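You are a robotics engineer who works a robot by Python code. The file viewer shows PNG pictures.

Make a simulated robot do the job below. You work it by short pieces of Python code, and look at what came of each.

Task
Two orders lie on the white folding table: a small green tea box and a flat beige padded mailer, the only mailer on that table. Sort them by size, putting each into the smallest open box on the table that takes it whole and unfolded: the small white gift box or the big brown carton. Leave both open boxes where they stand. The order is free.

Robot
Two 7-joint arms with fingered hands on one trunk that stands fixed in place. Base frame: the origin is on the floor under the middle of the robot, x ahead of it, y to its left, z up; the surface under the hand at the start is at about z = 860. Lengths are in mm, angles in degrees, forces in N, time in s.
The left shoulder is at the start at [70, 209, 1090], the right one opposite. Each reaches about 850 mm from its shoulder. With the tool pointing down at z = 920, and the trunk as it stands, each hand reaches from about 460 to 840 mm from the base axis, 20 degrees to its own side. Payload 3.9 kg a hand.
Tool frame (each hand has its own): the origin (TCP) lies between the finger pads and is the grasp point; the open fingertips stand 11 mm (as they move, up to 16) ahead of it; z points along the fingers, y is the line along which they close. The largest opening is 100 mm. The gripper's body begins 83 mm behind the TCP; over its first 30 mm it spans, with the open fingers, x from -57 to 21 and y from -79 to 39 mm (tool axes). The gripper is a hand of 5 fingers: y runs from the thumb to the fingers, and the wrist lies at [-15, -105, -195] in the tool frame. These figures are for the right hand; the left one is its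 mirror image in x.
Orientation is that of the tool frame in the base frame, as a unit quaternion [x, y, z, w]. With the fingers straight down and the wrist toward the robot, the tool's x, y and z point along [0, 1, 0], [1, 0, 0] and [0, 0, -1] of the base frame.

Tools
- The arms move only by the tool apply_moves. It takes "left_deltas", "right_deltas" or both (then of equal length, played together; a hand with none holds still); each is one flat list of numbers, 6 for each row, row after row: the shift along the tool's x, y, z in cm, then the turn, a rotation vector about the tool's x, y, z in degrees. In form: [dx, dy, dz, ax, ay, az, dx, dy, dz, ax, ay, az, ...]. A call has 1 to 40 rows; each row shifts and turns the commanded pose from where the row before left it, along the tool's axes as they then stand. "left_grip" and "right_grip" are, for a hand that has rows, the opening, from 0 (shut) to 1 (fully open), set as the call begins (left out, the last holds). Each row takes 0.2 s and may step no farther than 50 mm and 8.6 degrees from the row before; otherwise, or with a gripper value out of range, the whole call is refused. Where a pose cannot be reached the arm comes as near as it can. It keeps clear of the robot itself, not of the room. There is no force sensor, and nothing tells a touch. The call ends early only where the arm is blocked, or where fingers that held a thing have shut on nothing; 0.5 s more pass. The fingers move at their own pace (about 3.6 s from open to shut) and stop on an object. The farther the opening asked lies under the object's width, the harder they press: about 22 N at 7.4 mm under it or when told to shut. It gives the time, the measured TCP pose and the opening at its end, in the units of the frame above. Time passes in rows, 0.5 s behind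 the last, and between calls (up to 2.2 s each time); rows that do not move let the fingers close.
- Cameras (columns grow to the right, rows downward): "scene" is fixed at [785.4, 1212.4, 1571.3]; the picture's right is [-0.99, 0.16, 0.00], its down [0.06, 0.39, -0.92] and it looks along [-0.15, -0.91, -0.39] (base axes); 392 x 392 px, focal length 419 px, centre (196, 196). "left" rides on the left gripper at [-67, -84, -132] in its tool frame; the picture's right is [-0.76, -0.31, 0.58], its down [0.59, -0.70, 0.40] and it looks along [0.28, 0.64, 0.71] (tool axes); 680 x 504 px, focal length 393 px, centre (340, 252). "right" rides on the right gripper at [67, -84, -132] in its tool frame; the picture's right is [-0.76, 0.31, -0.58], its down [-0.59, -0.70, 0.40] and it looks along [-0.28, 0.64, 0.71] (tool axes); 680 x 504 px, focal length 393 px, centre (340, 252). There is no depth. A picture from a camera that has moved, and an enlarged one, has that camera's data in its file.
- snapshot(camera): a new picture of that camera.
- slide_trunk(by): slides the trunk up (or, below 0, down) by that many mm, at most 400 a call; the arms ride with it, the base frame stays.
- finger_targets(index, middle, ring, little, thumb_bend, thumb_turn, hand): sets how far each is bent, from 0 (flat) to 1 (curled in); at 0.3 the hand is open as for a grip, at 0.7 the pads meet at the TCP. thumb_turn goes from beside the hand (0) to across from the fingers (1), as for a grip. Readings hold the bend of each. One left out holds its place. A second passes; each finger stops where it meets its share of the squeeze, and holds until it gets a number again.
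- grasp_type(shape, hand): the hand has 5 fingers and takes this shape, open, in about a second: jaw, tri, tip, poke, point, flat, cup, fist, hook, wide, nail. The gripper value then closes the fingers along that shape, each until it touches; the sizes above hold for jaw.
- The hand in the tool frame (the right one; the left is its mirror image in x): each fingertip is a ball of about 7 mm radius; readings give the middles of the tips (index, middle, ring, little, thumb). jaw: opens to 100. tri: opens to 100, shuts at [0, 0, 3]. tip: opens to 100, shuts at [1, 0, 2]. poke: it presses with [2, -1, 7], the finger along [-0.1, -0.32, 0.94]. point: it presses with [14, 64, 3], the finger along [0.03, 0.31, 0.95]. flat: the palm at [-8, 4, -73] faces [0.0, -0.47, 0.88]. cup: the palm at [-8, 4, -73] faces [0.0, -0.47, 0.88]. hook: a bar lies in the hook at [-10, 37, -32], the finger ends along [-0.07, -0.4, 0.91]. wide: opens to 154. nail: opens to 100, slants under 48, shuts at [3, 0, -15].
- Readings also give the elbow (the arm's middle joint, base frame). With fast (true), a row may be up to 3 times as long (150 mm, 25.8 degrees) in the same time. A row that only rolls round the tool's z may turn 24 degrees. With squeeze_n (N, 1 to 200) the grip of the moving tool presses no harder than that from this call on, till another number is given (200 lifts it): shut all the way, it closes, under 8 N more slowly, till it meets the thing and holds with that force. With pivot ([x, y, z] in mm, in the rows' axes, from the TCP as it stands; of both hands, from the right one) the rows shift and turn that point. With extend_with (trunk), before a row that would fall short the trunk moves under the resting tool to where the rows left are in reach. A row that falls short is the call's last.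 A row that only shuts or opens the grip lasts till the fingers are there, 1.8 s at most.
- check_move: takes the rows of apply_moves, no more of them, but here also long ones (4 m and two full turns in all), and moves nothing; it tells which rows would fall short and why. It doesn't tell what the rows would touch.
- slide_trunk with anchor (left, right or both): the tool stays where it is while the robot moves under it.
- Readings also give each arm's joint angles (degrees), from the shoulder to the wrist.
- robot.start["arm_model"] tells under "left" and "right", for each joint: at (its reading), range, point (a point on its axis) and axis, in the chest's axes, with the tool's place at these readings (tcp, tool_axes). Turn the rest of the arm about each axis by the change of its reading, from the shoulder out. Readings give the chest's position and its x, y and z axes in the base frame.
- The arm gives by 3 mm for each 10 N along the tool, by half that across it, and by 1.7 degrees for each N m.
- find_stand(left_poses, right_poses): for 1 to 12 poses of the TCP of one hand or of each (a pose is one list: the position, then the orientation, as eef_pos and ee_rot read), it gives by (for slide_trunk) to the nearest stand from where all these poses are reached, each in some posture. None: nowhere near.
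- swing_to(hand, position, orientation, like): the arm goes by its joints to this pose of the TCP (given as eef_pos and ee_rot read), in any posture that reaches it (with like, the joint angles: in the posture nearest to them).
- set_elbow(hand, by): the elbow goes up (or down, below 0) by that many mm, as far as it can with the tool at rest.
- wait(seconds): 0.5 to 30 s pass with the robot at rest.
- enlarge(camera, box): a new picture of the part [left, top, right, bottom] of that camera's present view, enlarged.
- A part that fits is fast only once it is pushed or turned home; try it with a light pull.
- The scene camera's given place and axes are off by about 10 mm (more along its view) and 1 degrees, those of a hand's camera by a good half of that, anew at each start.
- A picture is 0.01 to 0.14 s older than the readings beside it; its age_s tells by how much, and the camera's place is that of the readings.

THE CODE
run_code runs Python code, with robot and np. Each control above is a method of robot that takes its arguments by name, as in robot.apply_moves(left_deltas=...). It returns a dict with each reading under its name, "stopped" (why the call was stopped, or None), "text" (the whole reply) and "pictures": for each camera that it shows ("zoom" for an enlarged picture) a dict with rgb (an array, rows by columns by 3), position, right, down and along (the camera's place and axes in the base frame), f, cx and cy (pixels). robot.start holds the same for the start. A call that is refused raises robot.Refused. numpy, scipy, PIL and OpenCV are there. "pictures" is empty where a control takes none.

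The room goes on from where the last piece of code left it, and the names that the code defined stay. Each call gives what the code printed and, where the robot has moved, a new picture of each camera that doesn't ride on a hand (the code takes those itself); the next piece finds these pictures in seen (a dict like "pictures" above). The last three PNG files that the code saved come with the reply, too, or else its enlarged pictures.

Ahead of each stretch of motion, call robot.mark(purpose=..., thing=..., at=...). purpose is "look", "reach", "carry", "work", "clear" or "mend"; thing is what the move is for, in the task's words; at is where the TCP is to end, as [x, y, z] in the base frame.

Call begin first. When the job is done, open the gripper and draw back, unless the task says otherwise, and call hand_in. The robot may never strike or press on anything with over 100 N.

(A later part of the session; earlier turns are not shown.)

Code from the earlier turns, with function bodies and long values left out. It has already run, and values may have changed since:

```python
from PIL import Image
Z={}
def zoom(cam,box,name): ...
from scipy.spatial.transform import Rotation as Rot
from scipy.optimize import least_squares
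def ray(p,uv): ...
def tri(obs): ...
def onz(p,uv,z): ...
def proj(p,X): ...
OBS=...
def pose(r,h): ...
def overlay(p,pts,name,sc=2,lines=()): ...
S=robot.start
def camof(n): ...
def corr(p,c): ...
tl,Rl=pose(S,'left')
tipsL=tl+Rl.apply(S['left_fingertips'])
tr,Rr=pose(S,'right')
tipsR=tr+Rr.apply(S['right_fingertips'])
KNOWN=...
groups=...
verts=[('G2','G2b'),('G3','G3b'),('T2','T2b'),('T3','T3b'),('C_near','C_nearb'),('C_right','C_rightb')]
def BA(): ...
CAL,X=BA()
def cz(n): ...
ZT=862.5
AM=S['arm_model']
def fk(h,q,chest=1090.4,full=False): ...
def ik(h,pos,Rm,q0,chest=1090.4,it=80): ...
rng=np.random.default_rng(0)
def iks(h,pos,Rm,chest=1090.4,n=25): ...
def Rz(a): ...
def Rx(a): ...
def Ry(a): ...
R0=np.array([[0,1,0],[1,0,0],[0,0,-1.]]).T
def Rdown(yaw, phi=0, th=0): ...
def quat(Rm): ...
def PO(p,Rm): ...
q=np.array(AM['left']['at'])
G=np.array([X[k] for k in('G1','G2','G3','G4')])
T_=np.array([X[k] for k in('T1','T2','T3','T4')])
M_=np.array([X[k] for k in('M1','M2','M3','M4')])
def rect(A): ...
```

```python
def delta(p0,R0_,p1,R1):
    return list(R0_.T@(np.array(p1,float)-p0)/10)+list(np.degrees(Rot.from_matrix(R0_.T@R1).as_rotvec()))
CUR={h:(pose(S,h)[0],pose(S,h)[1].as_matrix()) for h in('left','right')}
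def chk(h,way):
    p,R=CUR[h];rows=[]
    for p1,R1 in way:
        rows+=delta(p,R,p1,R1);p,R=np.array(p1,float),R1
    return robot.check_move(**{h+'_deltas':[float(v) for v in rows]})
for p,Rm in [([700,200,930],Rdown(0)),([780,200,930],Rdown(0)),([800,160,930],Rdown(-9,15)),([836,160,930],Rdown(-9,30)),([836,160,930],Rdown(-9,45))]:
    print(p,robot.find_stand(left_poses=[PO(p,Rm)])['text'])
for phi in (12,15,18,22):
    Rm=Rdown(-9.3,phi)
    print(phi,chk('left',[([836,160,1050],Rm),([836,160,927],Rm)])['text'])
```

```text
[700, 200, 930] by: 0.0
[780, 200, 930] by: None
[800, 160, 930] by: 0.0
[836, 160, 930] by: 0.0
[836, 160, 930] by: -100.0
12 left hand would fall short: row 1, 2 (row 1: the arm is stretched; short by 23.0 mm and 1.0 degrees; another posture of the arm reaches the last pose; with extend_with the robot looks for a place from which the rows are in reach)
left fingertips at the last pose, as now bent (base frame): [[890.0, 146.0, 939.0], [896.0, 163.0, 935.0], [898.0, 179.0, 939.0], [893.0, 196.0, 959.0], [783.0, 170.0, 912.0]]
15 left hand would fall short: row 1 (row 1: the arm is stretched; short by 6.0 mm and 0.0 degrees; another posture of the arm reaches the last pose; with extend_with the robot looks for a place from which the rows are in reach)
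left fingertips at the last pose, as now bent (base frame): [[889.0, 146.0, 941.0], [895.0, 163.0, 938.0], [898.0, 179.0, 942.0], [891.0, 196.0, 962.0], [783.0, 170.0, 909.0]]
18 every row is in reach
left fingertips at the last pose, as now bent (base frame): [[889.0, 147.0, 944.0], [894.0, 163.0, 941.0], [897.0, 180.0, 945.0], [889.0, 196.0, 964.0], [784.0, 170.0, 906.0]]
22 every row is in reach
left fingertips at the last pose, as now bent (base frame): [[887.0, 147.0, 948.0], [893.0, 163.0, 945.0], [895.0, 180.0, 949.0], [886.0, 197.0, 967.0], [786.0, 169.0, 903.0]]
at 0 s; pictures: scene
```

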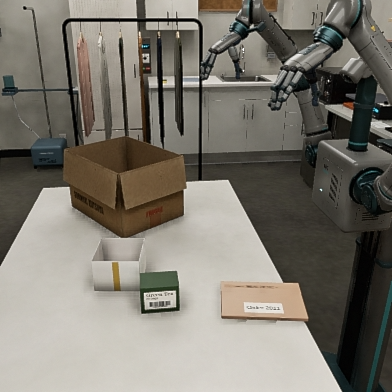

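```python
for phi in (5,10):
  for th in (-12,-20,-28):
    Rm=Rdown(88,phi,th);p=[732,301,923]
    s=iks('left',p,Rm,n=8)
    print('tea',phi,th,len(s),s[0] if s else '',chk('left',[([700,301,1030],Rm),(p,Rm)])['text'].split('\n')[0])
for h in('left','right'):
  for palm in('down','up'):
    for psi in ((-50,-12,15) if h=='left' else (0,20,45)):
      for pit in (0,20,35):
        Rm=Rdown(psi,90-pit) if palm=='down' else Rdown(psi+180,-(90-pit))
        p=[360,315,869]
        r=robot.find_stand(**{h+'_poses':[PO(p,Rm)]})
        s=iks(h,p,Rm,chest=1195,n=6)
        print(h,palm,psi,pit,r['text'],len(s),s[0] if s else '')
```

```text
tea 5 -12 4 (np.float64(32.256277307514736), array([110.2,   9.3,  30.9,  41.8,  74.4,  92.8, -90.8]), array([ 348. ,  240. , 1165.6])) every row is in reach
tea 5 -20 4 (np.float64(40.183155004700396), array([113. ,  17.2,  39.1,  55.6,  60.8,  90. , -76.1]), array([ 337.5,  275.9, 1179. ])) every row is in reach
tea 5 -28 2 (np.float64(40.1657736846678), array([118.7,  17.2,  31.2,  65.5,  63.9,  80.2, -59.6]), array([ 327.7,  279.1, 1202.3])) every row is in reach
tea 10 -12 5 (np.float64(37.94479374828263), array([  89.3,   17.4,   91.9,   39.9,   -0.7,  120.4, -108.9]), array([ 353.8,  266.8, 1087.7])) every row is in reach
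tea 10 -20 5 (np.float64(45.171149099253), array([ 89.2,  24.7,  89.8,  53.5,  -0.2, 118.8, -97.3]), array([ 344.1,  302.2, 1086.4])) every row is in reach
tea 10 -28 3 (np.float64(41.8432993772298), array([ 79.4,  28.9, 105.2,  63.1, -17.8, 121.5, -95.3]), array([ 333. ,  322.8, 1049.1])) every row is in reach
left down -50 0 by: 0.0 3 (np.float64(4.679811112431565), array([ 154.5,  142.3,    3.1,   73.9,   37. , -115.8,  -93.8]), array([ -1. , 386.1, 977.2]))
left down -50 20 by: 0.0 3 (np.float64(5.833503395611245), array([ -22.5,   10.5, -141.2,   90.2,   92.3,  112.5,   42.4]), array([-15.9, 279.7, 927.6]))
left down -50 35 by: 0.0 4 (np.float64(33.04431946568215), array([  10.5,   95.7,  106.3,  101.4,   64.5,  -83.6, -139. ]), array([  78.2,  498.2, 1196.8]))
left down -12 0 by: 0.0 2 (np.float64(16.080685720677195), array([ 153.9,  116. ,  -40.1,   93.8,   96.2, -117.3, -154.7]), array([  27.3,  459.3, 1056. ]))
left down -12 20 by: 0.0 6 (np.float64(26.689101049875262), array([  19.7,   85.9,   82.4,  111.5, -137.3,  109.4,  -57.8]), array([  83.2,  494. , 1146.6]))
left down -12 35 by: 0.0 2 (np.float64(0.12936140333491153), array([  98.8,   38.8,  -19.7,  123.2, -134.1,  163.9,  -88.6]), array([ 290.1,  397. , 1200.7]))
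left down 15 0 by: 0.0 1 (np.float64(8.732152910337675), array([ -18.2,   58.6,  128.4,  100.3, -155.3,  130.9,  -88.8]), array([  34.4,  442.7, 1028. ]))
left down 15 20 by: 0.0 1 (np.float64(0.0), array([ -26.1,   71.7,  131.5,  118.9,  127.7, -115.6,  172. ]), array([  38.5,  475.3, 1086.2]))
left down 15 35 by: 100.0 2 (np.float64(0.0), array([ 170. ,   95.1,  -65.7,  131.2,  143.6, -111. ,  168.1]), array([  72.9,  493.3, 1141. ]))
left up -50 0 by: 0.0 4 (np.float64(22.40841618391225), array([-10.3, 115. , 124.6, 120.5,  54.7, -39.8,  25.5]), array([ 104.5,  480.2, 1289.9]))
left up -50 20 by: 0.0 3 (np.float64(14.121535302117877), array([ 28.5, 114.7, 106.1, 129.9, 120.8,  22.5, -73.7]), array([  32.3,  482.5, 1281.8]))
left up -50 35 by: 0.0 2 (np.float64(9.740343703559802), array([ -0.5, 122.8, 137.3, 133.7,  99.2,  24.7, -39.4]), array([  93.2,  461.8, 1334. ]))
left up -12 0 by: 100.0 4 (np.float64(4.253924112379593), array([-22.6, 114.7, 130. , 139.7, -72.5,  55.7, 127. ]), array([ 126. ,  480. , 1279.8]))
left up -12 20 by: -300.0 0 
left up -12 35 by: -200.0 2 (np.float64(0.19974071120986991), array([ 109.4,  118.4,   43.4,  143.8, -104.9,  -75.4, -137.3]), array([ -35.3,  471.8, 1135.1]))
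left up 15 0 by: -400.0 0 
left up 15 20 by: -300.0 0 
left up 15 35 by: -200.0 0 
right down 0 0 by: None 0 
right down 0 20 by: None 0 
right down 0 35 by: None 0 
right down 20 0 by: -300.0 0 
right down 20 20 by: -200.0 3 (np.float64(4.200025116405683), array([  27.5,  -18.8,   73.7,   60.5,  134.2, -100.5,  140.7]), array([184.5, -88.8, 957.4]))
right down 20 35 by: -400.0 0 
right down 45 0 by: -100.0 3 (np.float64(0.0), array([  45. ,  -23. ,   43.7,   48.6, -109.6,  113. ,  -73.1]), array([236.7, -77.2, 997.9]))
right down 45 20 by: 0.0 4 (np.float64(20.200189928449916), array([  8.6,  -2.8, 104.9,  77. ,  67.9, -44.2, 140.4]), array([ 120.5, -165.9,  913. ]))
right down 45 35 by: 0.0 1 (np.float64(24.18774060378207), array([ 20.1,   1.2,  95.2,  88.9, -85.5,  45.8, -98.9]), array([ 171.6, -185.1,  924.8]))
right up 0 0 by: None 0 
right up 0 20 by: None 0 
right up 0 35 by: None 0 
right up 20 0 by: None 3 (np.float64(0.0), array([  8.3, -23. , 101.3,  76. , 163. , -87.3, -91.4]), array([112.6, -69.3, 944.7]))
right up 20 20 by: None 0 
right up 20 35 by: None 0 
right up 45 0 by: 0.0 2 (np.float64(17.023811765466153), array([ 36.9,  -6. ,  87. ,  92.8, -28.8,  76.3,  39.7]), array([ 238.9, -149.2,  967.3]))
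right up 45 20 by: 0.0 2 (np.float64(9.425238441659145), array([  37.8,  -13.6,   96.3,   88.2, -137.6,  -96.1, -104.5]), array([ 240. , -112.3,  981.1]))
right up 45 35 by: 0.0 0
at 0 s; pictures: scene
```

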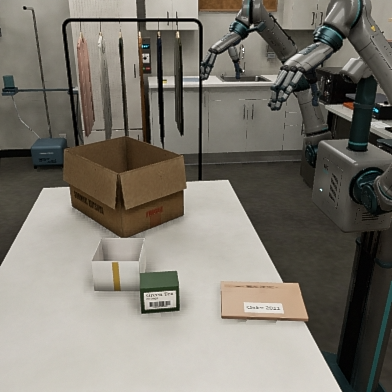

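```python
from scipy.spatial.transform import Slerp, RotationSpline
from scipy.interpolate import CubicSpline, PchipInterpolator
def path(h,way,mm=40,deg=7,ease=True,start=None):
    ps=[(start or CUR[h])[0]]+[np.array(w[0],float) for w in way];Rs=[(start or CUR[h])[1]]+[w[1] for w in way]
    ang=lambda A,B:np.degrees(Rot.from_matrix(A.T@B).magnitude())
    t=np.cumsum([0]+[max(np.linalg.norm(ps[i+1]-ps[i])/mm,ang(Rs[i],Rs[i+1])/deg,1e-3) for i in range(len(way))])
    fp=PchipInterpolator(t,np.array(ps));fr=Slerp(t,Rot.from_matrix(np.array(Rs)))
    tt=np.linspace(0,t[-1],400);pp=fp(tt);rr=fr(tt)
    ds=np.maximum(np.linalg.norm(np.diff(pp,axis=0),axis=1)/mm,np.degrees((rr[:-1].inv()*rr[1:]).magnitude())/deg)+1e-9
    s=np.concatenate([[0],np.cumsum(ds)])
    n=int(np.ceil(s[-1]))
    w=np.ones(max(n,1))
    if ease and n>=2:
        w=np.concatenate([[.4,.8],np.ones(max(n-2,0)),[.7,.3]])
    u=np.clip(np.interp(np.cumsum(w)/w.sum()*s[-1],s,tt),0,t[-1])
    return [(fp(a),fr(a).as_matrix()) for a in u]
def rows_of(h,pts,start=None):
    p,R=start or CUR[h];rows=[]
    for p1,R1 in pts:
        rows+=delta(p,R,p1,R1);p,R=np.array(p1,float),R1
    return [float(v) for v in rows]
LAST=S
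def show(r,h):
    p,R=pose(r,h)
    print('t',r['time'],'stopped',r['stopped'],'pos',p,'err',p-CUR[h][0],np.degrees(Rot.from_matrix(CUR[h][1].T@R.as_matrix()).as_rotvec()))
    print(' width',r[h+'_width'],'bend',r[h+'_bend'],'tips',r[h+'_fingertips'],'\n q',r[h+'_joint angles'],'elbow',r[h+'_elbow'],'chest',r['chest position'])
def go(h,pts,grip=None,**kw):
    global LAST
    a={h+'_deltas':rows_of(h,pts)}
    if grip is not None:a[h+'_grip']=grip
    r=robot.apply_moves(**a,**kw);LAST=r
    CUR[h]=(np.array(pts[-1][0],float),pts[-1][1]);show(r,h)
    if r['stopped']: print(r['text'])
    return r
def snap(cam,name):
    p=robot.snapshot(camera=cam)['pictures'][cam];Z[name]=p;Image.fromarray(p['rgb']).save(name+'.png');return p
Rt=Rdown(88,7,-13);pt=np.array([733,301,927.])
pts=path('left',[([690,299,1110],Rdown(78,7,-13)),([731,301,995],Rt)])
print(len(pts),chk('left',pts+[(pt,Rt)])['text'])
Rg=Rz(-9.3)@Ry(-7)@Rz(-88)@Rt
print(Rg)
full=pts+[(pt,Rt),([731,301,1000],Rt),([740,280,1050],Rz(-25)@Rt),([780,210,1050],Rz(35)@Rg),([835,161,1040],Rg),([835,161,990],Rg),([835,161,932],Rg)]
print(len(full),chk('left',full)['text'])
for p,Rm in full[-7:]:
    w=np.array(p)+Rm@[15,-105,-195];print(np.array(p),w,np.linalg.norm(w-[70,208.7,1090]),np.linalg.norm(w-[70,208.7,1160]))
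```

```text
16 every row is in reach
left fingertips at the last pose, as now bent (base frame): [[741.0, 356.0, 935.0], [726.0, 359.0, 927.0], [708.0, 360.0, 928.0], [689.0, 354.0, 944.0], [735.0, 244.0, 917.0]]
[[ 0.2  1.   0.2]
 [ 1.  -0.1 -0.3]
 [-0.2  0.2 -0.9]]
23 left hand would fall short: row 21, 22, 23 (row 21: the arm is stretched; short by 8.0 mm and 4.0 degrees; no clear posture reaches the last pose from here; it does with the tool turned by [16.0, -23.0, 10.0] degrees about the base axes; with extend_with the robot looks for a place from which the rows are in reach)
left fingertips at the last pose, as now bent (base frame): [[889.0, 149.0, 947.0], [895.0, 164.0, 940.0], [898.0, 181.0, 940.0], [893.0, 201.0, 955.0], [782.0, 168.0, 915.0]]
[733. 301. 927.] [ 673.3  175.  1099.7] 604.309325302922 607.2278761429822
[ 731  301 1000] [ 671.3  175.  1172.7] 607.8915372691077 602.3687027066088
[ 740  280 1050] [ 632.6  191.1 1222.7] 578.3624373277079 566.4088998494733
[ 780  210 1050] [ 622.6  195.6 1205.9] 564.7648726072064 554.6522765533381
[ 835  161 1040] [ 697.8  239.5 1195.9] 637.4050071368902 629.5751977944697
[835 161 990] [ 697.8  239.5 1145.9] 631.0303292050104 628.7122258484802
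[835 161 932] [ 697.8  239.5 1087.9] 628.5568160083329 632.6795851813932
at 0 s; pictures: scene
```

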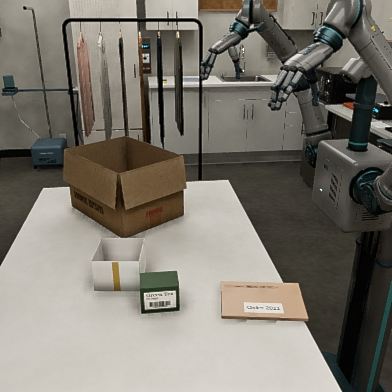

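```python
def wd(p,Rm,ch=1090):return round(float(np.linalg.norm(np.array(p)+Rm@[15,-105,-195]-[70,208.7,ch])),1)
for th in(-5,-7,-9):
  for f0,f1 in((9,15),(10,17)):
    Rt=Rdown(88,f0,th);pt=np.array([731,301,926.])
    Rg=Rz(-9.3)@Ry(-(f1-f0))@Rz(-88)@Rt;Rg2=Rz(-9.3)@Ry(-(f1+2-f0))@Rz(-88)@Rt
    pts=path('left',[([690,299,1110],Rdown(78,f0,th)),([729,301,995],Rt)])
    full=pts+[(pt,Rt),([725,301,1000],Rt),([740,280,1050],Rz(-25)@Rt),([780,210,1050],Rz(35)@Rg),([832,161,1040],Rg2),([835,161,990],Rg),([836,161,932],Rg)]
    print(th,f0,f1,[wd(*a) for a in full[-8:]],chk('left',full)['text'].split('\n')[0])
```

```text
-5 9 15 [630.4, 627.4, 627.1, 598.3, 573.9, 620.6, 623.1, 621.2] left hand would fall short: row 16 (row 16: the arm is stretched; short by 5.0 mm and 0.0 degrees; another posture of the arm reaches the last pose; with extend_with the robot looks for a place from which the rows are in reach)
-5 10 17 [630.4, 627.7, 627.0, 596.8, 568.3, 614.5, 617.1, 615.8] left hand would fall short: row 16 (row 16: the arm is stretched; short by 6.0 mm and 0.0 degrees; another posture of the arm reaches the last pose; with extend_with the robot looks for a place from which the rows are in reach)
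-7 9 15 [624.2, 621.4, 620.9, 592.7, 570.9, 621.6, 624.1, 622.4] every row is in reach
-7 10 17 [624.3, 621.7, 621.0, 591.2, 565.3, 615.6, 618.2, 617.0] every row is in reach
-9 9 15 [618.1, 615.3, 614.8, 587.0, 567.9, 622.7, 625.3, 623.7] every row is in reach
-9 10 17 [618.3, 615.8, 614.9, 585.6, 562.3, 616.7, 619.4, 618.3] every row is in reach
at 0 s; pictures: scene
```

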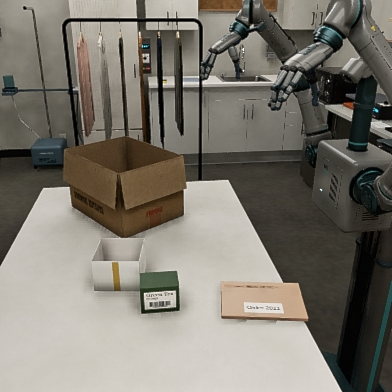

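```python
Rt=Rdown(88,9,-8);pt=np.array([732,301,926.])
robot.mark(purpose='reach',thing='green tea box',at=[732,301,926])
pts=path('left',[([680,299,1110],Rdown(78,9,-8)),([728,301,990],Rt)])
r=go('left',pts)
def boxlines(top,zb):
    L=[];n=len(top)
    for i in range(n):
        a,b=top[i],top[(i+1)%n];a0=np.array([a[0],a[1],zb]);b0=np.array([b[0],b[1],zb])
        L+=[(a,b),(a,a0),(a0,b0)]
    return L
def tipsW(h,r=None):
    r=r or LAST;p,R=pose(r,h);return p+R.apply(r[h+'_fingertips'])
snap('left','l1');overlay(cz('l1'),tipsW('left'),'l1',1,boxlines(T_,ZT)+boxlines(G,ZT))
zoom('scene',[85,185,225,325],'zs1');overlay(cz('zs1'),tipsW('left'),'zs1',2,boxlines(T_,ZT));print(tipsW('left'))
```

```text
t 3.7 stopped None pos [730.3 302.9 989.9] err [ 2.3  1.9 -0.1] [-0.3  0.1  0.2]
 width 99.7 bend [0.3, 0.3, 0.3, 0.3, 0.3, 0.98] tips [[-5.5, 54.1, -1.1], [10.5, 57.0, 3.8], [27.4, 57.7, -0.1], [43.3, 54.4, -20.8], [-0.1, -57.5, 3.1]] 
 q [107.3, 6.6, 44.2, 27.5, -54.9, -110.1, 140.3] elbow [351.8, 224.1, 1155.4] chest [-0.1, -1.2, 1089.3]
zs1 (392, 392, 3) 1172.0 310.8 30.8
[[ 736.4  355.9 1000.4]
 [ 721.3  360.1  993.9]
 [ 704.   360.8  995.5]
 [ 685.3  354.9 1013. ]
 [ 730.   246.6  977.6]]
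at 4 s; pictures: scene, l1.png, zs1.png
```

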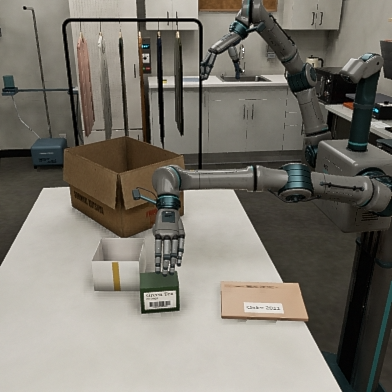

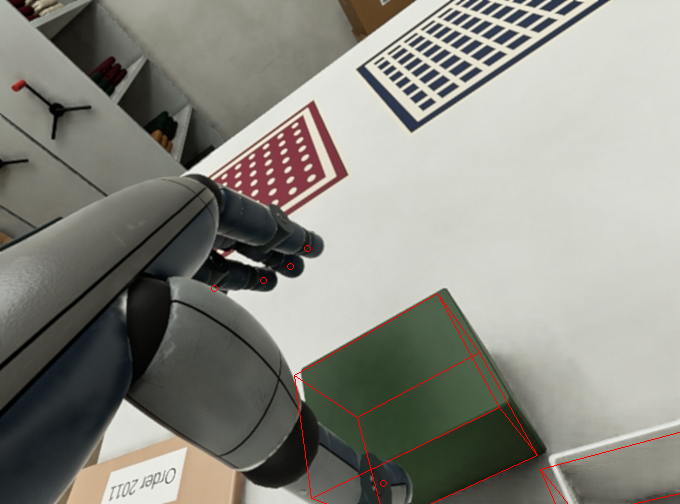

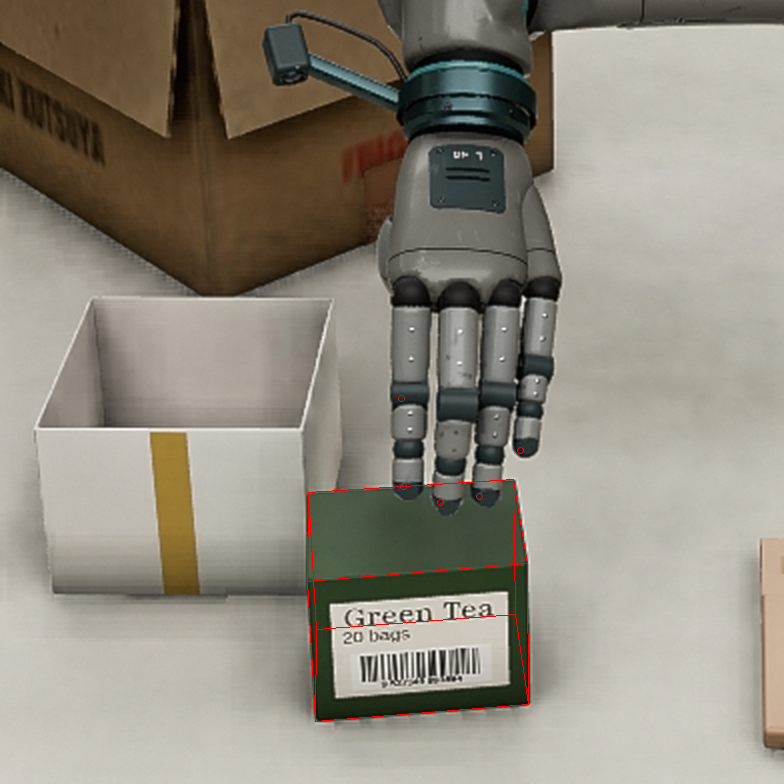

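```python
zoom('left',[390,275,680,504],'zl1')
zoom('left',[50,400,250,504],'zl1m')
zoom('scene',[140,235,200,295],'zs1f')
print([proj(cz('zs1f'),x) for x in tipsW('left')])
tips1=tipsW('left')
```

```text
zl1 (504, 680, 3) 864.4 -68.3 -50.6
zl1m (504, 680, 3) 1335.4 986.0 -352.8
zs1f (392, 392, 3) 2734.8 365.9 -254.8
[array([111.9, 241.5]), array([154.1, 259.2]), array([200.7, 252.6]), array([248.3, 199.4]), array([108.6, 138.3])]
at 4 s; pictures: zl1.png, zl1m.png, zs1f.png
```

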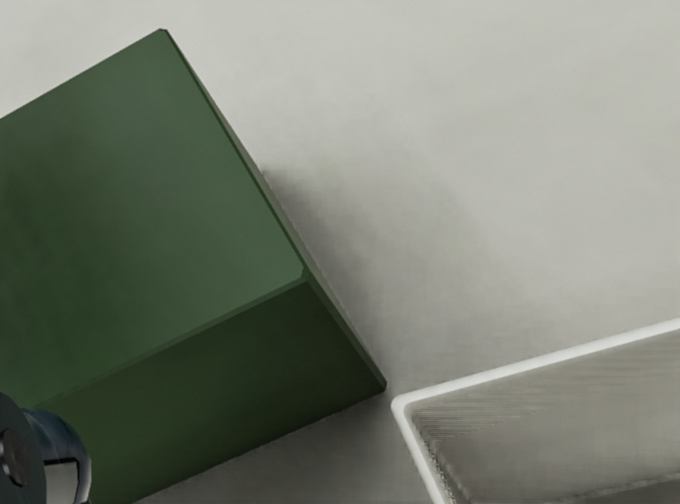

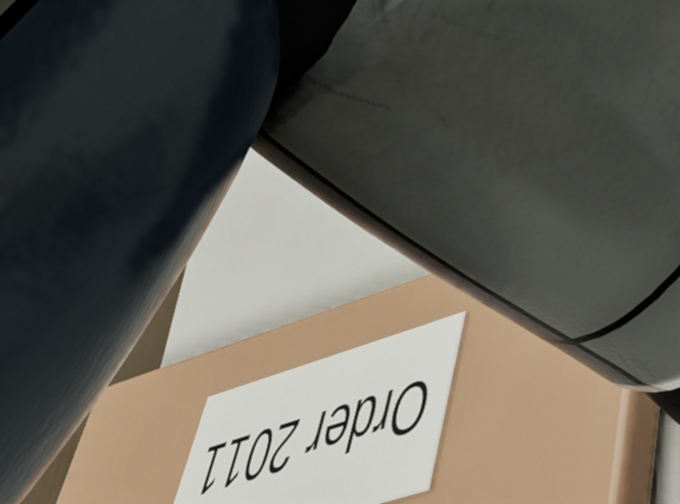

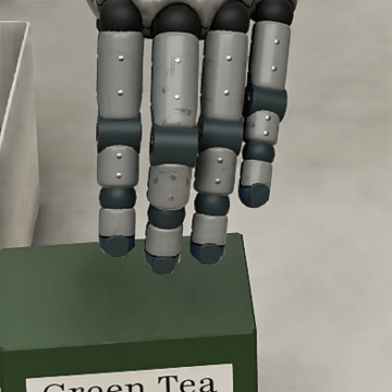

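```python
OBS['T1']+=[('zl1',(164,28))];OBS['T4']+=[('zl1',(306,275))];OBS['T2']+=[('l1',(302,369))];OBS['G2']+=[('zl1',(389,399))]
OBS['L1']+=[('zl1m',(466,311))];OBS['L2']+=[('zl1m',(208,396))];OBS['L4']+=[('zl1m',(430,489))]
KNOWN+=[('zs1f',(117.5,238),tips1[0],1),('zs1f',(163,255),tips1[1],1),('zs1f',(207,246),tips1[2],1),('zs1f',(254,192),tips1[3],1)]
CAL,X=BA()
with np.printoptions(precision=2): print(CAL)
for k,v in X.items(): print(k,v,np.array(tri([(cz(n),uv) for n,uv in OBS[k]])[1]))
G=np.array([X[k] for k in('G1','G2','G3','G4')]);T_=np.array([X[k] for k in('T1','T2','T3','T4')]);M_=np.array([X[k] for k in('M1','M2','M3','M4')])
print(rect(G),rect(T_),rect(M_),sep='\n')
```

```text
cost 21.688887215028476 220
{'scene': array([-1.37, -0.58, -8.15, -0.47,  0.12, -0.16]), 'left': array([ 4.02, -5.04, -6.11,  0.58, -0.59,  0.21]), 'right': array([ 5.44, -1.67,  4.08, -0.02,  0.4 , -0.45])}
G1 [908.3 215.1 956.6] [0.3 0.7 0.5]
G2 [781.5 237.2 957.1] [0.8 0.6 0.5 0.6]
G3 [760.2 109.3 956.4] [0.2 0.6 0.4]
G4 [886.8  89.3 956.7] [0.3 0.5 0.4]
G2b [781.4 236.3 861.3] [0.7 0.7]
G3b [761.2 109.  861.9] [0.1 0.1]
T1 [783.6 336.1 939.2] [0.2 0.4 0.2 0.4]
T2 [684.6 339.1 939.6] [1.1 0.7 0.5]
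T3 [681.9 270.3 940. ] [0.6 0.1 0.6]
T4 [780.4 266.9 940.1] [0.6 0.8 0.6 0.6]
T2b [684.3 338.8 861.5] [0.5 0.5]
T3b [682.4 270.3 862. ] [0.3 0.3]
M1 [582.7 387.2 870.5] [0.5 0.5]
M2 [368.7 433.2 872.2] [0.1 0.1]
M3 [337.3 286.8 872.4] [0.2 0.2]
M4 [551.9 240.9 871.8] [0.4 0.4]
L1 [521.9 385.4 873.1] [0.4 0.3 0.2]
L2 [423.5 406.7 873.1] [0.3 0.3 0.1]
L3 [415.3 367.6 872.8] [0.3 0.3]
L4 [513.4 346.6 872.9] [0.2 0.4 0.4]
C_near [ 827.7  -67.8 1101.9] [0.2 0.2]
C_right [ 596.1 -221.2 1101.8] [1.2 1.2]
C_rightb [ 596.2 -221.1  861.5] [0.4 0.4]
C_nearb [827.8 -67.4 861.8] [0.2 0.5 0.3]
C_flap [812.3 -48.8 981.4] [0.8 0.5 0.3]
C_flap2 [ 587.2 -202.4  979.2] [0.5 0.5]
(array([834.2, 162.7, 956.7]), np.float64(128.42373035527694), np.float64(128.61389679779217), np.float64(-9.447228738478708), np.float64(-9.549506747059198))
(array([732.6, 303.1, 939.7]), np.float64(98.75439068242), np.float64(69.07689972956757), np.float64(-1.8376621409072509), np.float64(-2.4381890152128136))
(array([460.2, 337. , 871.7]), np.float64(219.16083015571513), np.float64(149.61592174198657), np.float64(-12.095856952068166), np.float64(-12.005265710650406))
at 4 s; pictures: none, as the robot has not moved
```

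```python
ZT=861.3
pt=np.array([732,301.3,924.5])
r=go('left',path('left',[(pt,Rt)],mm=25))
r=go('left',[(pt,Rt)]*2,grip=0.0,squeeze_n=10)
snap('left','l2');zoom('scene',[110,225,210,325],'zs2');print(tipsW('left'))
```

```text
t 5.2 stopped None pos [733.9 303.8 925.5] err [1.9 2.5 1. ] [-0.2 -0.1  0.1]
 width 99.7 bend [0.3, 0.3, 0.3, 0.3, 0.3, 0.98] tips [[-5.5, 54.1, -1.1], [10.5, 57.0, 3.8], [27.4, 57.7, -0.1], [43.3, 54.4, -20.8], [-0.1, -57.5, 3.1]] 
 q [102.2, 6.3, 40.9, 28.0, -56.3, -103.5, 141.6] elbow [355.8, 219.8, 1123.4] chest [-0.3, -0.8, 1089.3]
t 7.9 stopped None pos [734.1 302.7 926.8] err [2.1 1.4 2.3] [ 0.  -0.1  0.1]
 width 58.3 bend [0.47, 0.48, 0.48, 0.48, 0.43, 0.99] tips [[-5.9, 35.3, 3.9], [10.8, 34.8, 5.1], [27.6, 35.1, 0.5], [42.2, 37.0, -13.8], [-0.8, -45.7, 3.9]] 
 q [102.4, 6.5, 41.0, 28.4, -56.1, -103.4, 141.7] elbow [357.0, 222.0, 1127.4] chest [-0.5, -1.1, 1089.3]
zs2 (392, 392, 3) 1640.9 337.1 -113.7
[[741.  337.9 929.3]
 [724.7 338.2 925.7]
 [707.4 338.5 927.9]
 [690.9 338.7 940.1]
 [734.8 258.1 916. ]]
at 8 s; pictures: scene, l2.png, zs2.png
```

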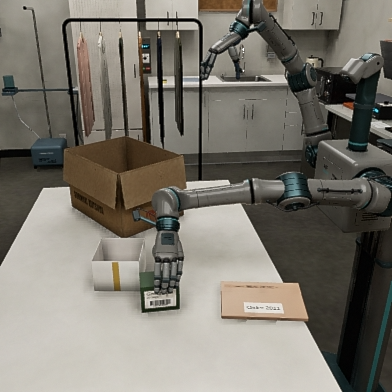

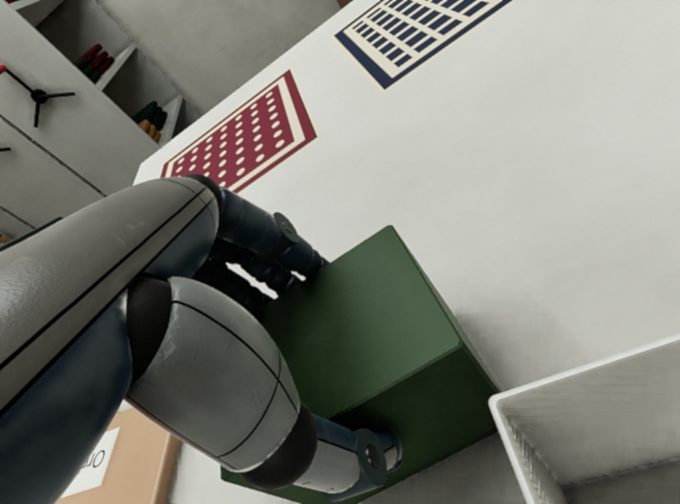

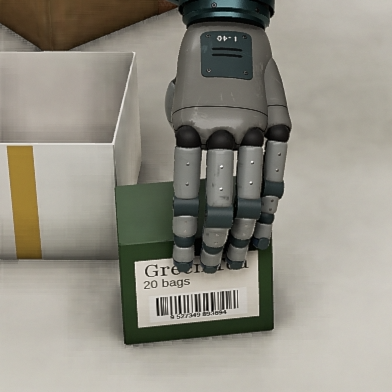

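```python
def Rplace(tilt,yaw=-9.5):return Rz(yaw)@Ry(-tilt)@Rz(-88)@Rt
way=[([724,300,985],Rplace(0,82)),([735,275,1045],Rplace(2,55)),([790,200,1052],Rplace(6,12)),([829,161,1042],Rplace(8))]
pts=path('left',way)
full=pts+[([835,160,990],Rplace(7)),([837,160,931],Rplace(7))]
print(len(pts),[wd(*a) for a in full]);print(chk('left',full)['text'])
q=LAST['left_joint angles']
print(fk('left',q,1089.3)[0])
for p,Rm in full:
    q,e=ik('left',np.array(p,float),Rm,q);print(np.array(p),q,round(e,1))
```

```text
17 [614.2, 605.1, 593.7, 583.9, 576.2, 569.2, 562.1, 557.7, 556.6, 558.4, 562.8, 569.4, 578.0, 589.0, 603.0, 614.5, 619.8, 622.0, 621.6]
every row is in reach
left fingertips at the last pose, as now bent (base frame): [[873.0, 150.0, 938.0], [875.0, 167.0, 935.0], [878.0, 184.0, 936.0], [878.0, 200.0, 949.0], [797.0, 166.0, 915.0]]
[733.9 302.3 926.5]
[729.5 301.2 939.7] [ 106.2    8.8   40.8   35.   -56.4 -103.4  143.1] 0.0
[725.1 300.6 970.2] [ 111.9   11.7   41.1   42.1  -56.9 -103.3  142.2] 0.1
[724.4 298.5 998.8] [ 117.2   14.9   41.8   49.1  -59.8 -100.2  137.7] 0.0
[ 726.4  293.4 1018.7] [120.8  17.5  42.8  54.3 -63.5 -96.2 132.3] 0.0
[ 729.6  286.3 1034.2] [123.3  19.8  44.1  58.  -67.  -92.  126.4] 0.0
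[ 733.4  278.2 1043.5] [124.8  21.9  45.5  61.1 -70.5 -87.5 120.6] 0.0
[ 737.8  269.8 1046.3] [125.6  24.1  46.7  64.1 -74.3 -82.3 114.9] 0.0
[ 744.1  259.7 1048.1] [125.6  25.9  48.1  65.9 -77.6 -77.  108.9] 0.0
[ 752.1  248.1 1049.5] [124.9  27.1  49.9  66.3 -80.1 -71.6 102.1] 0.0
[ 761.3  235.6 1050.7] [123.6  27.9  51.9  65.6 -81.8 -66.3  94.4] 0.0
[ 771.3  222.7 1051.4] [121.8  28.2  54.3  63.9 -82.3 -61.1  85.7] 0.0
[ 781.7  209.8 1051.9] [119.4  28.   57.1  61.1 -81.5 -56.3  75.7] 0.0
[ 792.1  197.6 1051.9] [116.5  27.5  60.6  57.2 -79.  -52.2  64.2] 0.0
[ 803.4  185.5 1050.1] [112.6  26.3  65.1  51.8 -74.7 -49.   50.9] 0.1
[ 815.8  173.3 1046.5] [107.9  23.5  71.2  43.6 -68.4 -47.7  35.2] 0.0
[ 825.   164.7 1043.4] [104.1  19.8  76.7  35.  -62.8 -48.7  22.6] 0.0
[ 829.  161. 1042.] [102.5  17.4  79.6  29.8 -60.1 -49.8  16.5] 0.0
[835 160 990] [ 97.6  15.8  79.7  27.  -60.3 -46.1  13.2] 0.0
[837 160 931] [ 92.3  16.   79.   27.5 -61.8 -39.6  10.5] 0.0
at 8 s; pictures: scene
```

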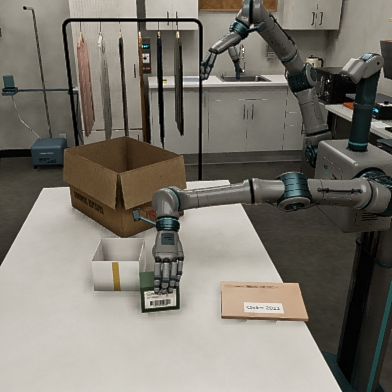

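```python
robot.mark(purpose='carry',thing='green tea box',at=[838,162,931])
r=go('left',pts)
snap('left','l3');zoom('scene',[75,180,190,295],'zs3');print(tipsW('left'))
```

```text
t 11.8 stopped None pos [ 830.7  162.5 1040.2] err [ 1.7  1.5 -1.8] [-0.   0.1  0.1]
 width 58.6 bend [0.47, 0.48, 0.48, 0.44, 0.43, 0.99] tips [[-5.9, 35.3, 3.9], [10.8, 34.8, 5.1], [27.6, 35.1, 0.5], [42.3, 41.1, -15.0], [-0.4, -44.9, 4.1]] 
 q [102.1, 15.7, 80.2, 26.6, -59.0, -50.5, 14.6] elbow [347.5, 259.6, 1141.7] chest [-0.3, -0.7, 1089.3]
zs3 (392, 392, 3) 1426.8 412.5 54.5
[[ 864.1  151.2 1047.6]
 [ 867.   167.3 1044.1]
 [ 869.1  184.4 1046.2]
 [ 873.4  200.7 1060.7]
 [ 789.2  167.6 1023.3]]
at 12 s; pictures: scene, l3.png, zs3.png
```

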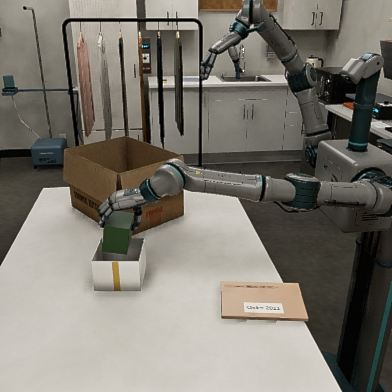

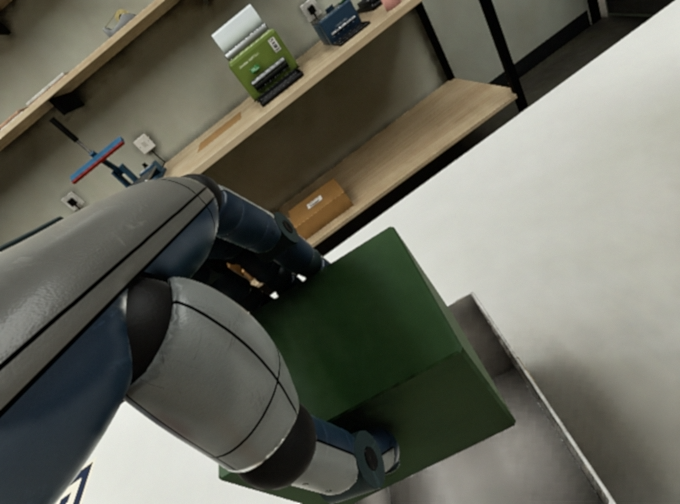

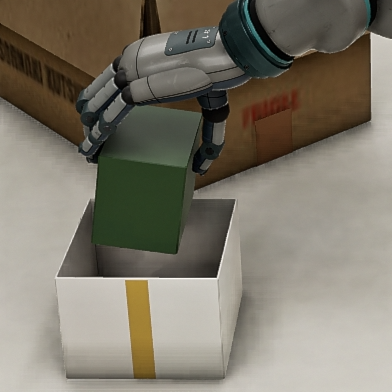

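```python
def fitbox(obs,half,c0,R0_):
    def res(x):
        Rm=Rot.from_rotvec(np.radians(x[3:])).as_matrix()@R0_;r=[]
        for n,s,uv in obs:
            p=cz(n);W=x[:3]+Rm@(np.array(s)*half)
            r+=list((proj(p,W)-uv)*np.linalg.norm(W-p['position'])/p['f'])
        return r
    s=least_squares(res,np.concatenate([c0,np.zeros(3)]));print('res',s.fun)
    return s.x[:3],Rot.from_rotvec(np.radians(s.x[3:])).as_matrix()@R0_
half=np.array([34.5,49.3,39.2])
obs=[('l3',(1,-1,1),(392,227)),('l3',(-1,-1,1),(464,349)),('l3',(-1,-1,-1),(515,423)),
('zs3',(1,1,1),(100,156)),('zs3',(-1,1,1),(188,166)),('zs3',(-1,1,-1),(177,254)),('zs3',(1,1,-1),(92,243)),('zs3',(-1,-1,1),(202,113))]
c,Rb=fitbox(obs,half,np.array([830,160,1015.]),Rz(-9.5))
print(c,Rot.from_matrix(Rb).as_euler('ZYX',degrees=True))
import itertools
SG=np.array(list(itertools.product((1,-1),repeat=3)))
cor=c+(SG*half)@Rb.T
p,R=pose(LAST,'left');corT=R.inv().apply(cor-p)
Gc=G.mean(0);RG=Rz(-9.5)
inG=lambda W:(np.array(W)-Gc)@RG
print(inG(cor));print('tcp',inG(p));print(inG(tipsW('left')))
print('G4 check',proj(cz('l3'),X['G4']),onz(cz('l3'),(473,292),956.7),X['G4'])
zoom('scene',[90,200,155,265],'zs3b')
# grid in the thumb's plane
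L=[(Gc+RG@[u,0,0],Gc+RG@[u,0,150]) for u in (-62,62)]+[(Gc+RG@[-75,0,z],Gc+RG@[-55,0,z]) for z in (70,90,110)]
overlay(cz('zs3b'),tipsW('left'),'zs3b',2,L)
```

```text
res [-0.2 -0.5  0.  -0.2  0.1  0.1 -0.6 -0.5  0.1  0.8  1.  -0.3 -0.3 -0.2
 -0.   0.7]
[ 831.7  165.1 1015. ] [-8.  -9.   1.1]
[[ 23.7  51.2 103.3]
 [ 35.9  53.   25.9]
 [ 26.5 -47.4 101.4]
 [ 38.8 -45.5  24. ]
 [-44.5  49.4  92.5]
 [-32.2  51.2  15.1]
 [-41.6 -49.2  90.6]
 [-29.3 -47.3  13.2]]
tcp [-3.4 -0.8 83.5]
[[ 31.4  -6.5  90.9]
 [ 31.6   9.9  87.3]
 [ 30.9  27.2  89.5]
 [ 32.4  43.9 103.9]
 [-45.2  -2.6  66.6]]
G4 check [472.5 293.4] [887.5  88.4 956.7] [886.8  89.3 956.7]
zs3b (392, 392, 3) 2524.4 639.3 -24.1
at 12 s; pictures: zs3b.png
```

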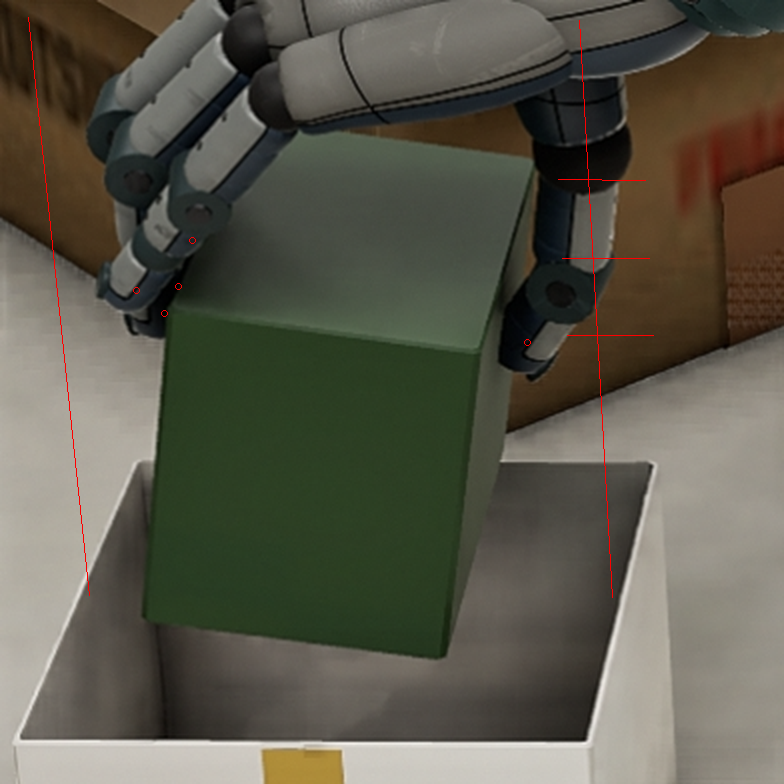

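```python
p0=CUR['left'][0].copy()
Rg=Rplace(7.5,-10.5)
way=[(p0+RG@[6,-1.5,-40],Rg),(p0+RG@[10.7,-1.5,-75],Rg),(p0+RG@[10.7,-1.5,-106.5],Rg)]
pts=path('left',way,mm=18)
t=chk('left',pts)['text'];print([wd(*a) for a in pts],t)
if t.startswith('every'):
    r=go('left',pts)
    snap('left','l4');zoom('scene',[85,220,160,295],'zs4');print(inG(tipsW('left')),inG(pose(LAST,'left')[0]))
    overlay(cz('zs4'),[],'zs4',2,boxlines(G,ZT)[::3])
```

```text
[620.1, 620.9, 622.3, 623.6, 624.6, 623.9, 623.7, 623.7] every row is in reach
left fingertips at the last pose, as now bent (base frame): [[875.0, 147.0, 943.0], [878.0, 164.0, 940.0], [880.0, 181.0, 941.0], [885.0, 196.0, 955.0], [800.0, 165.0, 919.0]]
t 13.7 stopped None pos [843.9 159.2 934.9] err [ 4.6  1.4 -0.6] [-0.   0.2 -0.1]
 width 59.8 bend [0.47, 0.48, 0.48, 0.33, 0.42, 0.99] tips [[-5.9, 35.3, 3.9], [10.8, 34.8, 5.1], [27.6, 35.1, 0.5], [42.5, 51.5, -19.9], [-0.4, -44.9, 4.1]] 
 q [91.7, 11.4, 79.9, 18.7, -55.5, -41.4, 2.9] elbow [359.2, 236.1, 1095.1] chest [-0.4, -1.0, 1089.3]
zs4 (392, 392, 3) 2187.8 580.2 -125.4
[[ 44.9  -8.  -14.8]
 [ 45.3   8.3 -18.3]
 [ 44.9  25.6 -16.1]
 [ 55.4  43.3   5.9]
 [-31.8  -3.1 -38.4]] [ 10.2  -1.9 -21.8]
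at 14 s; pictures: scene, l4.png, zs4.png
```

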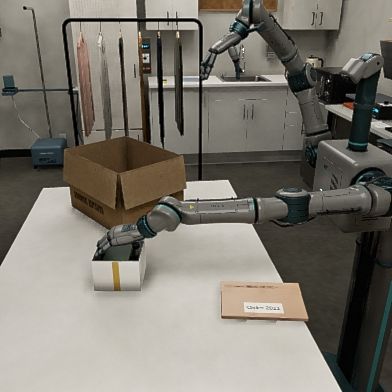

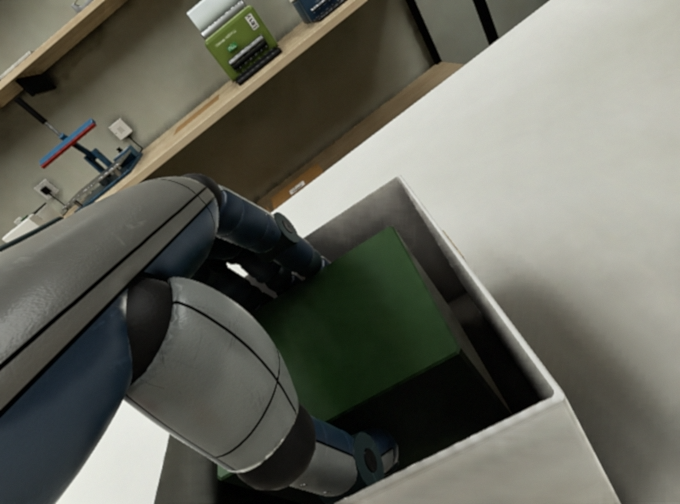

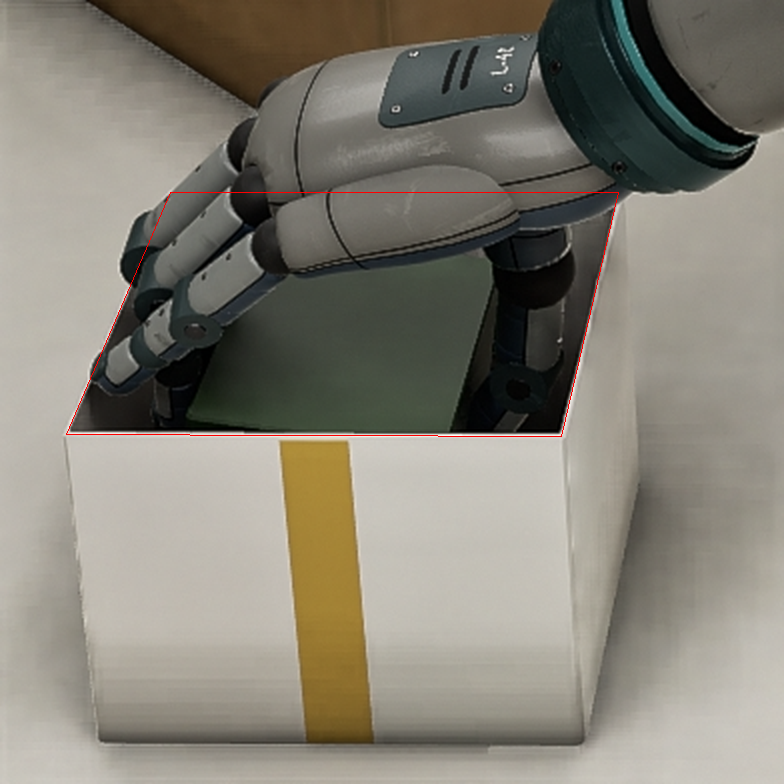

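```python
p1=CUR['left'][0]+RG@[-1.5,0,-1.8]
robot.mark(purpose='clear',thing='green tea box',at=[825,162,1020])
r=go('left',[(p1,Rg)]*3,grip=0.74)
snap('left','l5');zoom('scene',[85,220,160,295],'zs5');print(inG(tipsW('left')),inG(pose(LAST,'left')[0]))
overlay(cz('zs5'),[],'zs5',2,boxlines(G,ZT)[::3])
```

```text
t 14.7 stopped None pos [839.5 159.6 931.4] err [ 1.7  1.6 -2.3] [-0.   0.2 -0.1]
 width 78.8 bend [0.4, 0.4, 0.4, 0.33, 0.37, 0.99] tips [[-6.7, 45.2, 3.8], [11.0, 43.7, 3.2], [27.9, 44.8, 1.6], [42.5, 51.5, -19.9], [-0.7, -48.0, 3.2]] 
 q [92.4, 14.1, 77.9, 23.9, -57.2, -39.8, 6.0] elbow [355.6, 251.4, 1096.1] chest [-0.5, -0.8, 1089.3]
zs5 (392, 392, 3) 2187.8 580.2 -125.4
[[ 49.9  -9.1 -15.2]
 [ 48.9   8.5 -17.5]
 [ 50.1  25.5 -18. ]
 [ 51.   43.    2.4]
 [-39.4  -3.7 -41.8]] [  5.7  -2.2 -25.3]
at 15 s; pictures: scene, l5.png, zs5.png
```

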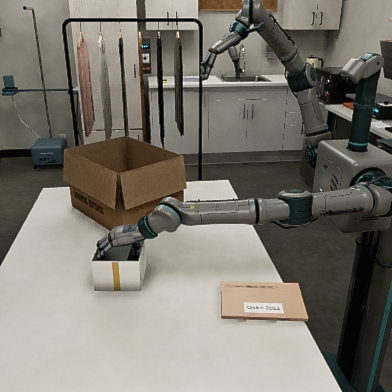

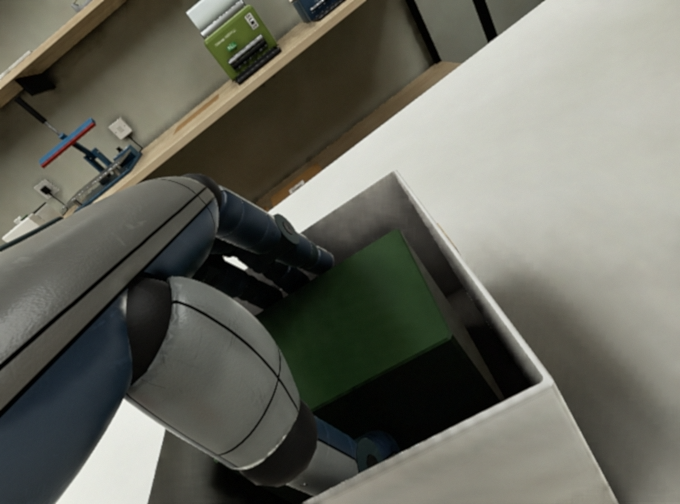

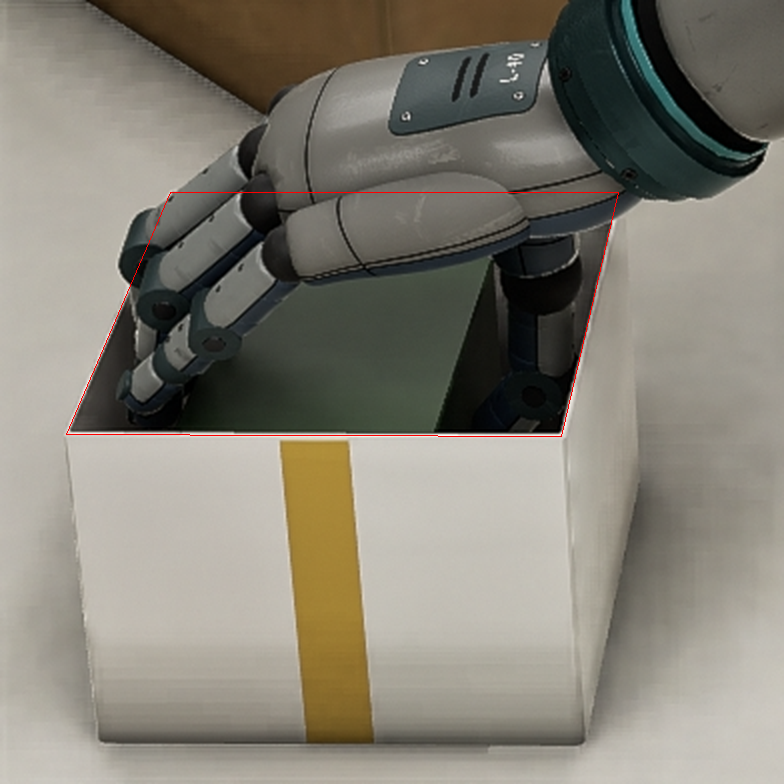

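```python
E=[onz(cz(n),uv,ZT) for n,uv in [('zs_mail',(189,0)),('zs_mail',(261,134)),('zs_mail',(336,272)),('zs_mail',(392,376)),('zl_mail',(45,478)),('zl_mail',(195,446)),('zl_mail',(482,390)),('zl_mail',(680,350))]]
E=np.array(E);ef=np.polyfit(E[:,1],E[:,0],1);print('edge',ef[0],np.polyval(ef,[200,300,400]))
print('edge lower',onz(cz('zl_m2'),(382,211),ZT-3),onz(cz('zl_m2'),(382,211),ZT-30),onz(cz('zl_m2'),(382,198),ZT))
for psi in (25,32,38,45):
  for pit in (10,18,25):
    Rm=Rdown(psi,90-pit)
    way=[([480,40,1170],Rdown(28,35)),([380,190,975],Rdown(psi+3,90-pit-8)),([340,240,875],Rm),([358,310,869],Rm)]
    pts=path('right',way,mm=45,deg=8,ease=False)
    q=np.array(LAST['right_joint angles']);em=0
    for p_,R_ in pts:
        q,e=ik('right',p_,R_,q);em=max(em,e)
    print(psi,pit,len(pts),q,round(em,1),fk('right',q,full=True)[2][[3,5]].ravel(),'\n   ',chk('right',pts)['text'].split('\n')[0][:260])
```

```text
edge 0.036741097718507344 [368.5 372.2 375.8]
edge lower [368.7 280.5 858.3] [370.2 283.5 831.3] [370.6 279.1 861.3]
25 10 17 [  72.5  -23.    51.9   89.8 -164.  -136.9  167.7] 26.6 [308.7 -74.6 995.8 174.4 181.3 820.4] 
    right hand would fall short: row 17 (row 17: the arm would meet the robot's body; short by 41.0 mm and 0.0 degrees; the last pose is in reach with the trunk moved by -50.0 mm; with extend_with the robot looks for a place from which the rows are in reach)
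25 18 17 [  71.9  -23.    55.4   90.5 -164.  -130.7  160.9] 12.0 [307.8 -73.6 994.8 168.5 192.3 839.1] 
    right hand would fall short: row 14, 15 (row 14: the arm would meet the robot's body; short by 15.0 mm and 1.0 degrees; another posture of the arm reaches the last pose; with extend_with the robot looks for a place from which the rows are in reach)
25 25 17 [  70.5  -23.    58.8   90.6 -163.4 -126.3  155. ] 0.1 [305.6 -72.7 990.9 163.9 203.  856. ] 
    right hand would fall short: row 14, 15 (row 14: the arm would meet the robot's body; short by 21.0 mm and 1.0 degrees; another posture of the arm reaches the last pose; with extend_with the robot looks for a place from which the rows are in reach)
32 10 17 [  78.1  -23.    49.1   92.8 -164.  -133.5  172. ] 25.0 [ 316.9  -75.4 1018.4  185.7  164.9  820. ] 
    right hand would fall short: row 15, 17 (row 15: joint 5, 7 at its end (1 is at the shoulder); short by 23.0 mm and 2.0 degrees; another posture of the arm reaches the last pose; with extend_with the robot looks for a place from which the rows are in reach)
32 18 17 [  78.5  -23.    52.2   93.6 -164.  -126.2  164.8] 9.0 [ 317.2  -74.5 1021.3  181.1  174.7  837.8] 
    right hand would fall short: row 17 (row 17: joint 2, 5 at its end (1 is at the shoulder); short by 11.0 mm and 0.0 degrees; another posture of the arm reaches the last pose; with extend_with the robot looks for a place from which the rows are in reach)
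32 25 17 [  80.1  -23.    54.8   95.2 -160.9 -121.6  160.7] 0.1 [ 319.   -73.8 1029.5  178.3  180.2  856. ] 
    right hand would fall short: row 15 (row 15: the arm would meet the robot's body; short by 32.0 mm and 2.0 degrees; another posture of the arm reaches the last pose; with extend_with the robot looks for a place from which the rows are in reach)
38 10 17 [  83.   -23.    48.3   95.9 -164.  -129.1  172. ] 27.8 [ 322.2  -75.7 1039.5  192.5  154.8  828.9] 
    right hand would fall short: row 13, 14, 15 (row 13: joint 5, 7 at its end (1 is at the shoulder); short by 10.0 mm and 1.0 degrees; another posture of the arm reaches the last pose; with extend_with the robot looks for a place from which the rows are in reach
38 18 17 [  84.7  -23.    49.7   96.8 -164.  -122.4  168.9] 10.7 [ 323.5  -75.3 1047.4  193.5  157.9  839.9] 
    right hand would fall short: row 17 (row 17: joint 2, 5, 7 at its end (1 is at the shoulder); short by 9.0 mm and 0.0 degrees; another posture of the arm reaches the last pose; with extend_with the robot looks for a place from which the rows are in reach)
38 25 17 [  86.9  -23.    51.7   98.2 -161.9 -116.6  164.9] 0.1 [ 324.8  -74.6 1058.3  192.9  162.1  856. ] 
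    every row is in reach
45 10 17 [  88.4  -23.    47.9   99.3 -164.  -124.2  172. ] 37.2 [ 326.   -75.8 1063.4  199.2  144.7  840.6] 
    right hand would fall short: row 12, 13, 15 (row 12: joint 5, 7 at its end (1 is at the shoulder); short by 32.0 mm and 5.0 degrees; another posture of the arm reaches the last pose; with extend_with the robot looks for a place from which the rows are in reach
45 18 17 [  91.4  -23.    48.   100.5 -164.  -117.9  172. ] 18.3 [ 327.   -75.8 1077.1  205.2  141.9  848.7] 
    right hand would fall short: row 13, 15 (row 13: joint 5, 7 at its end (1 is at the shoulder); short by 32.0 mm and 4.0 degrees; another posture of the arm reaches the last pose; with extend_with the robot looks for a place from which the rows are in reach)
45 25 17 [  94.4  -23.    48.8  101.5 -164.  -110.8  169.7] 3.7 [ 327.2  -75.5 1090.4  210.5  142.4  859.8] 
    every row is in reach
at 15 s; pictures: scene
```

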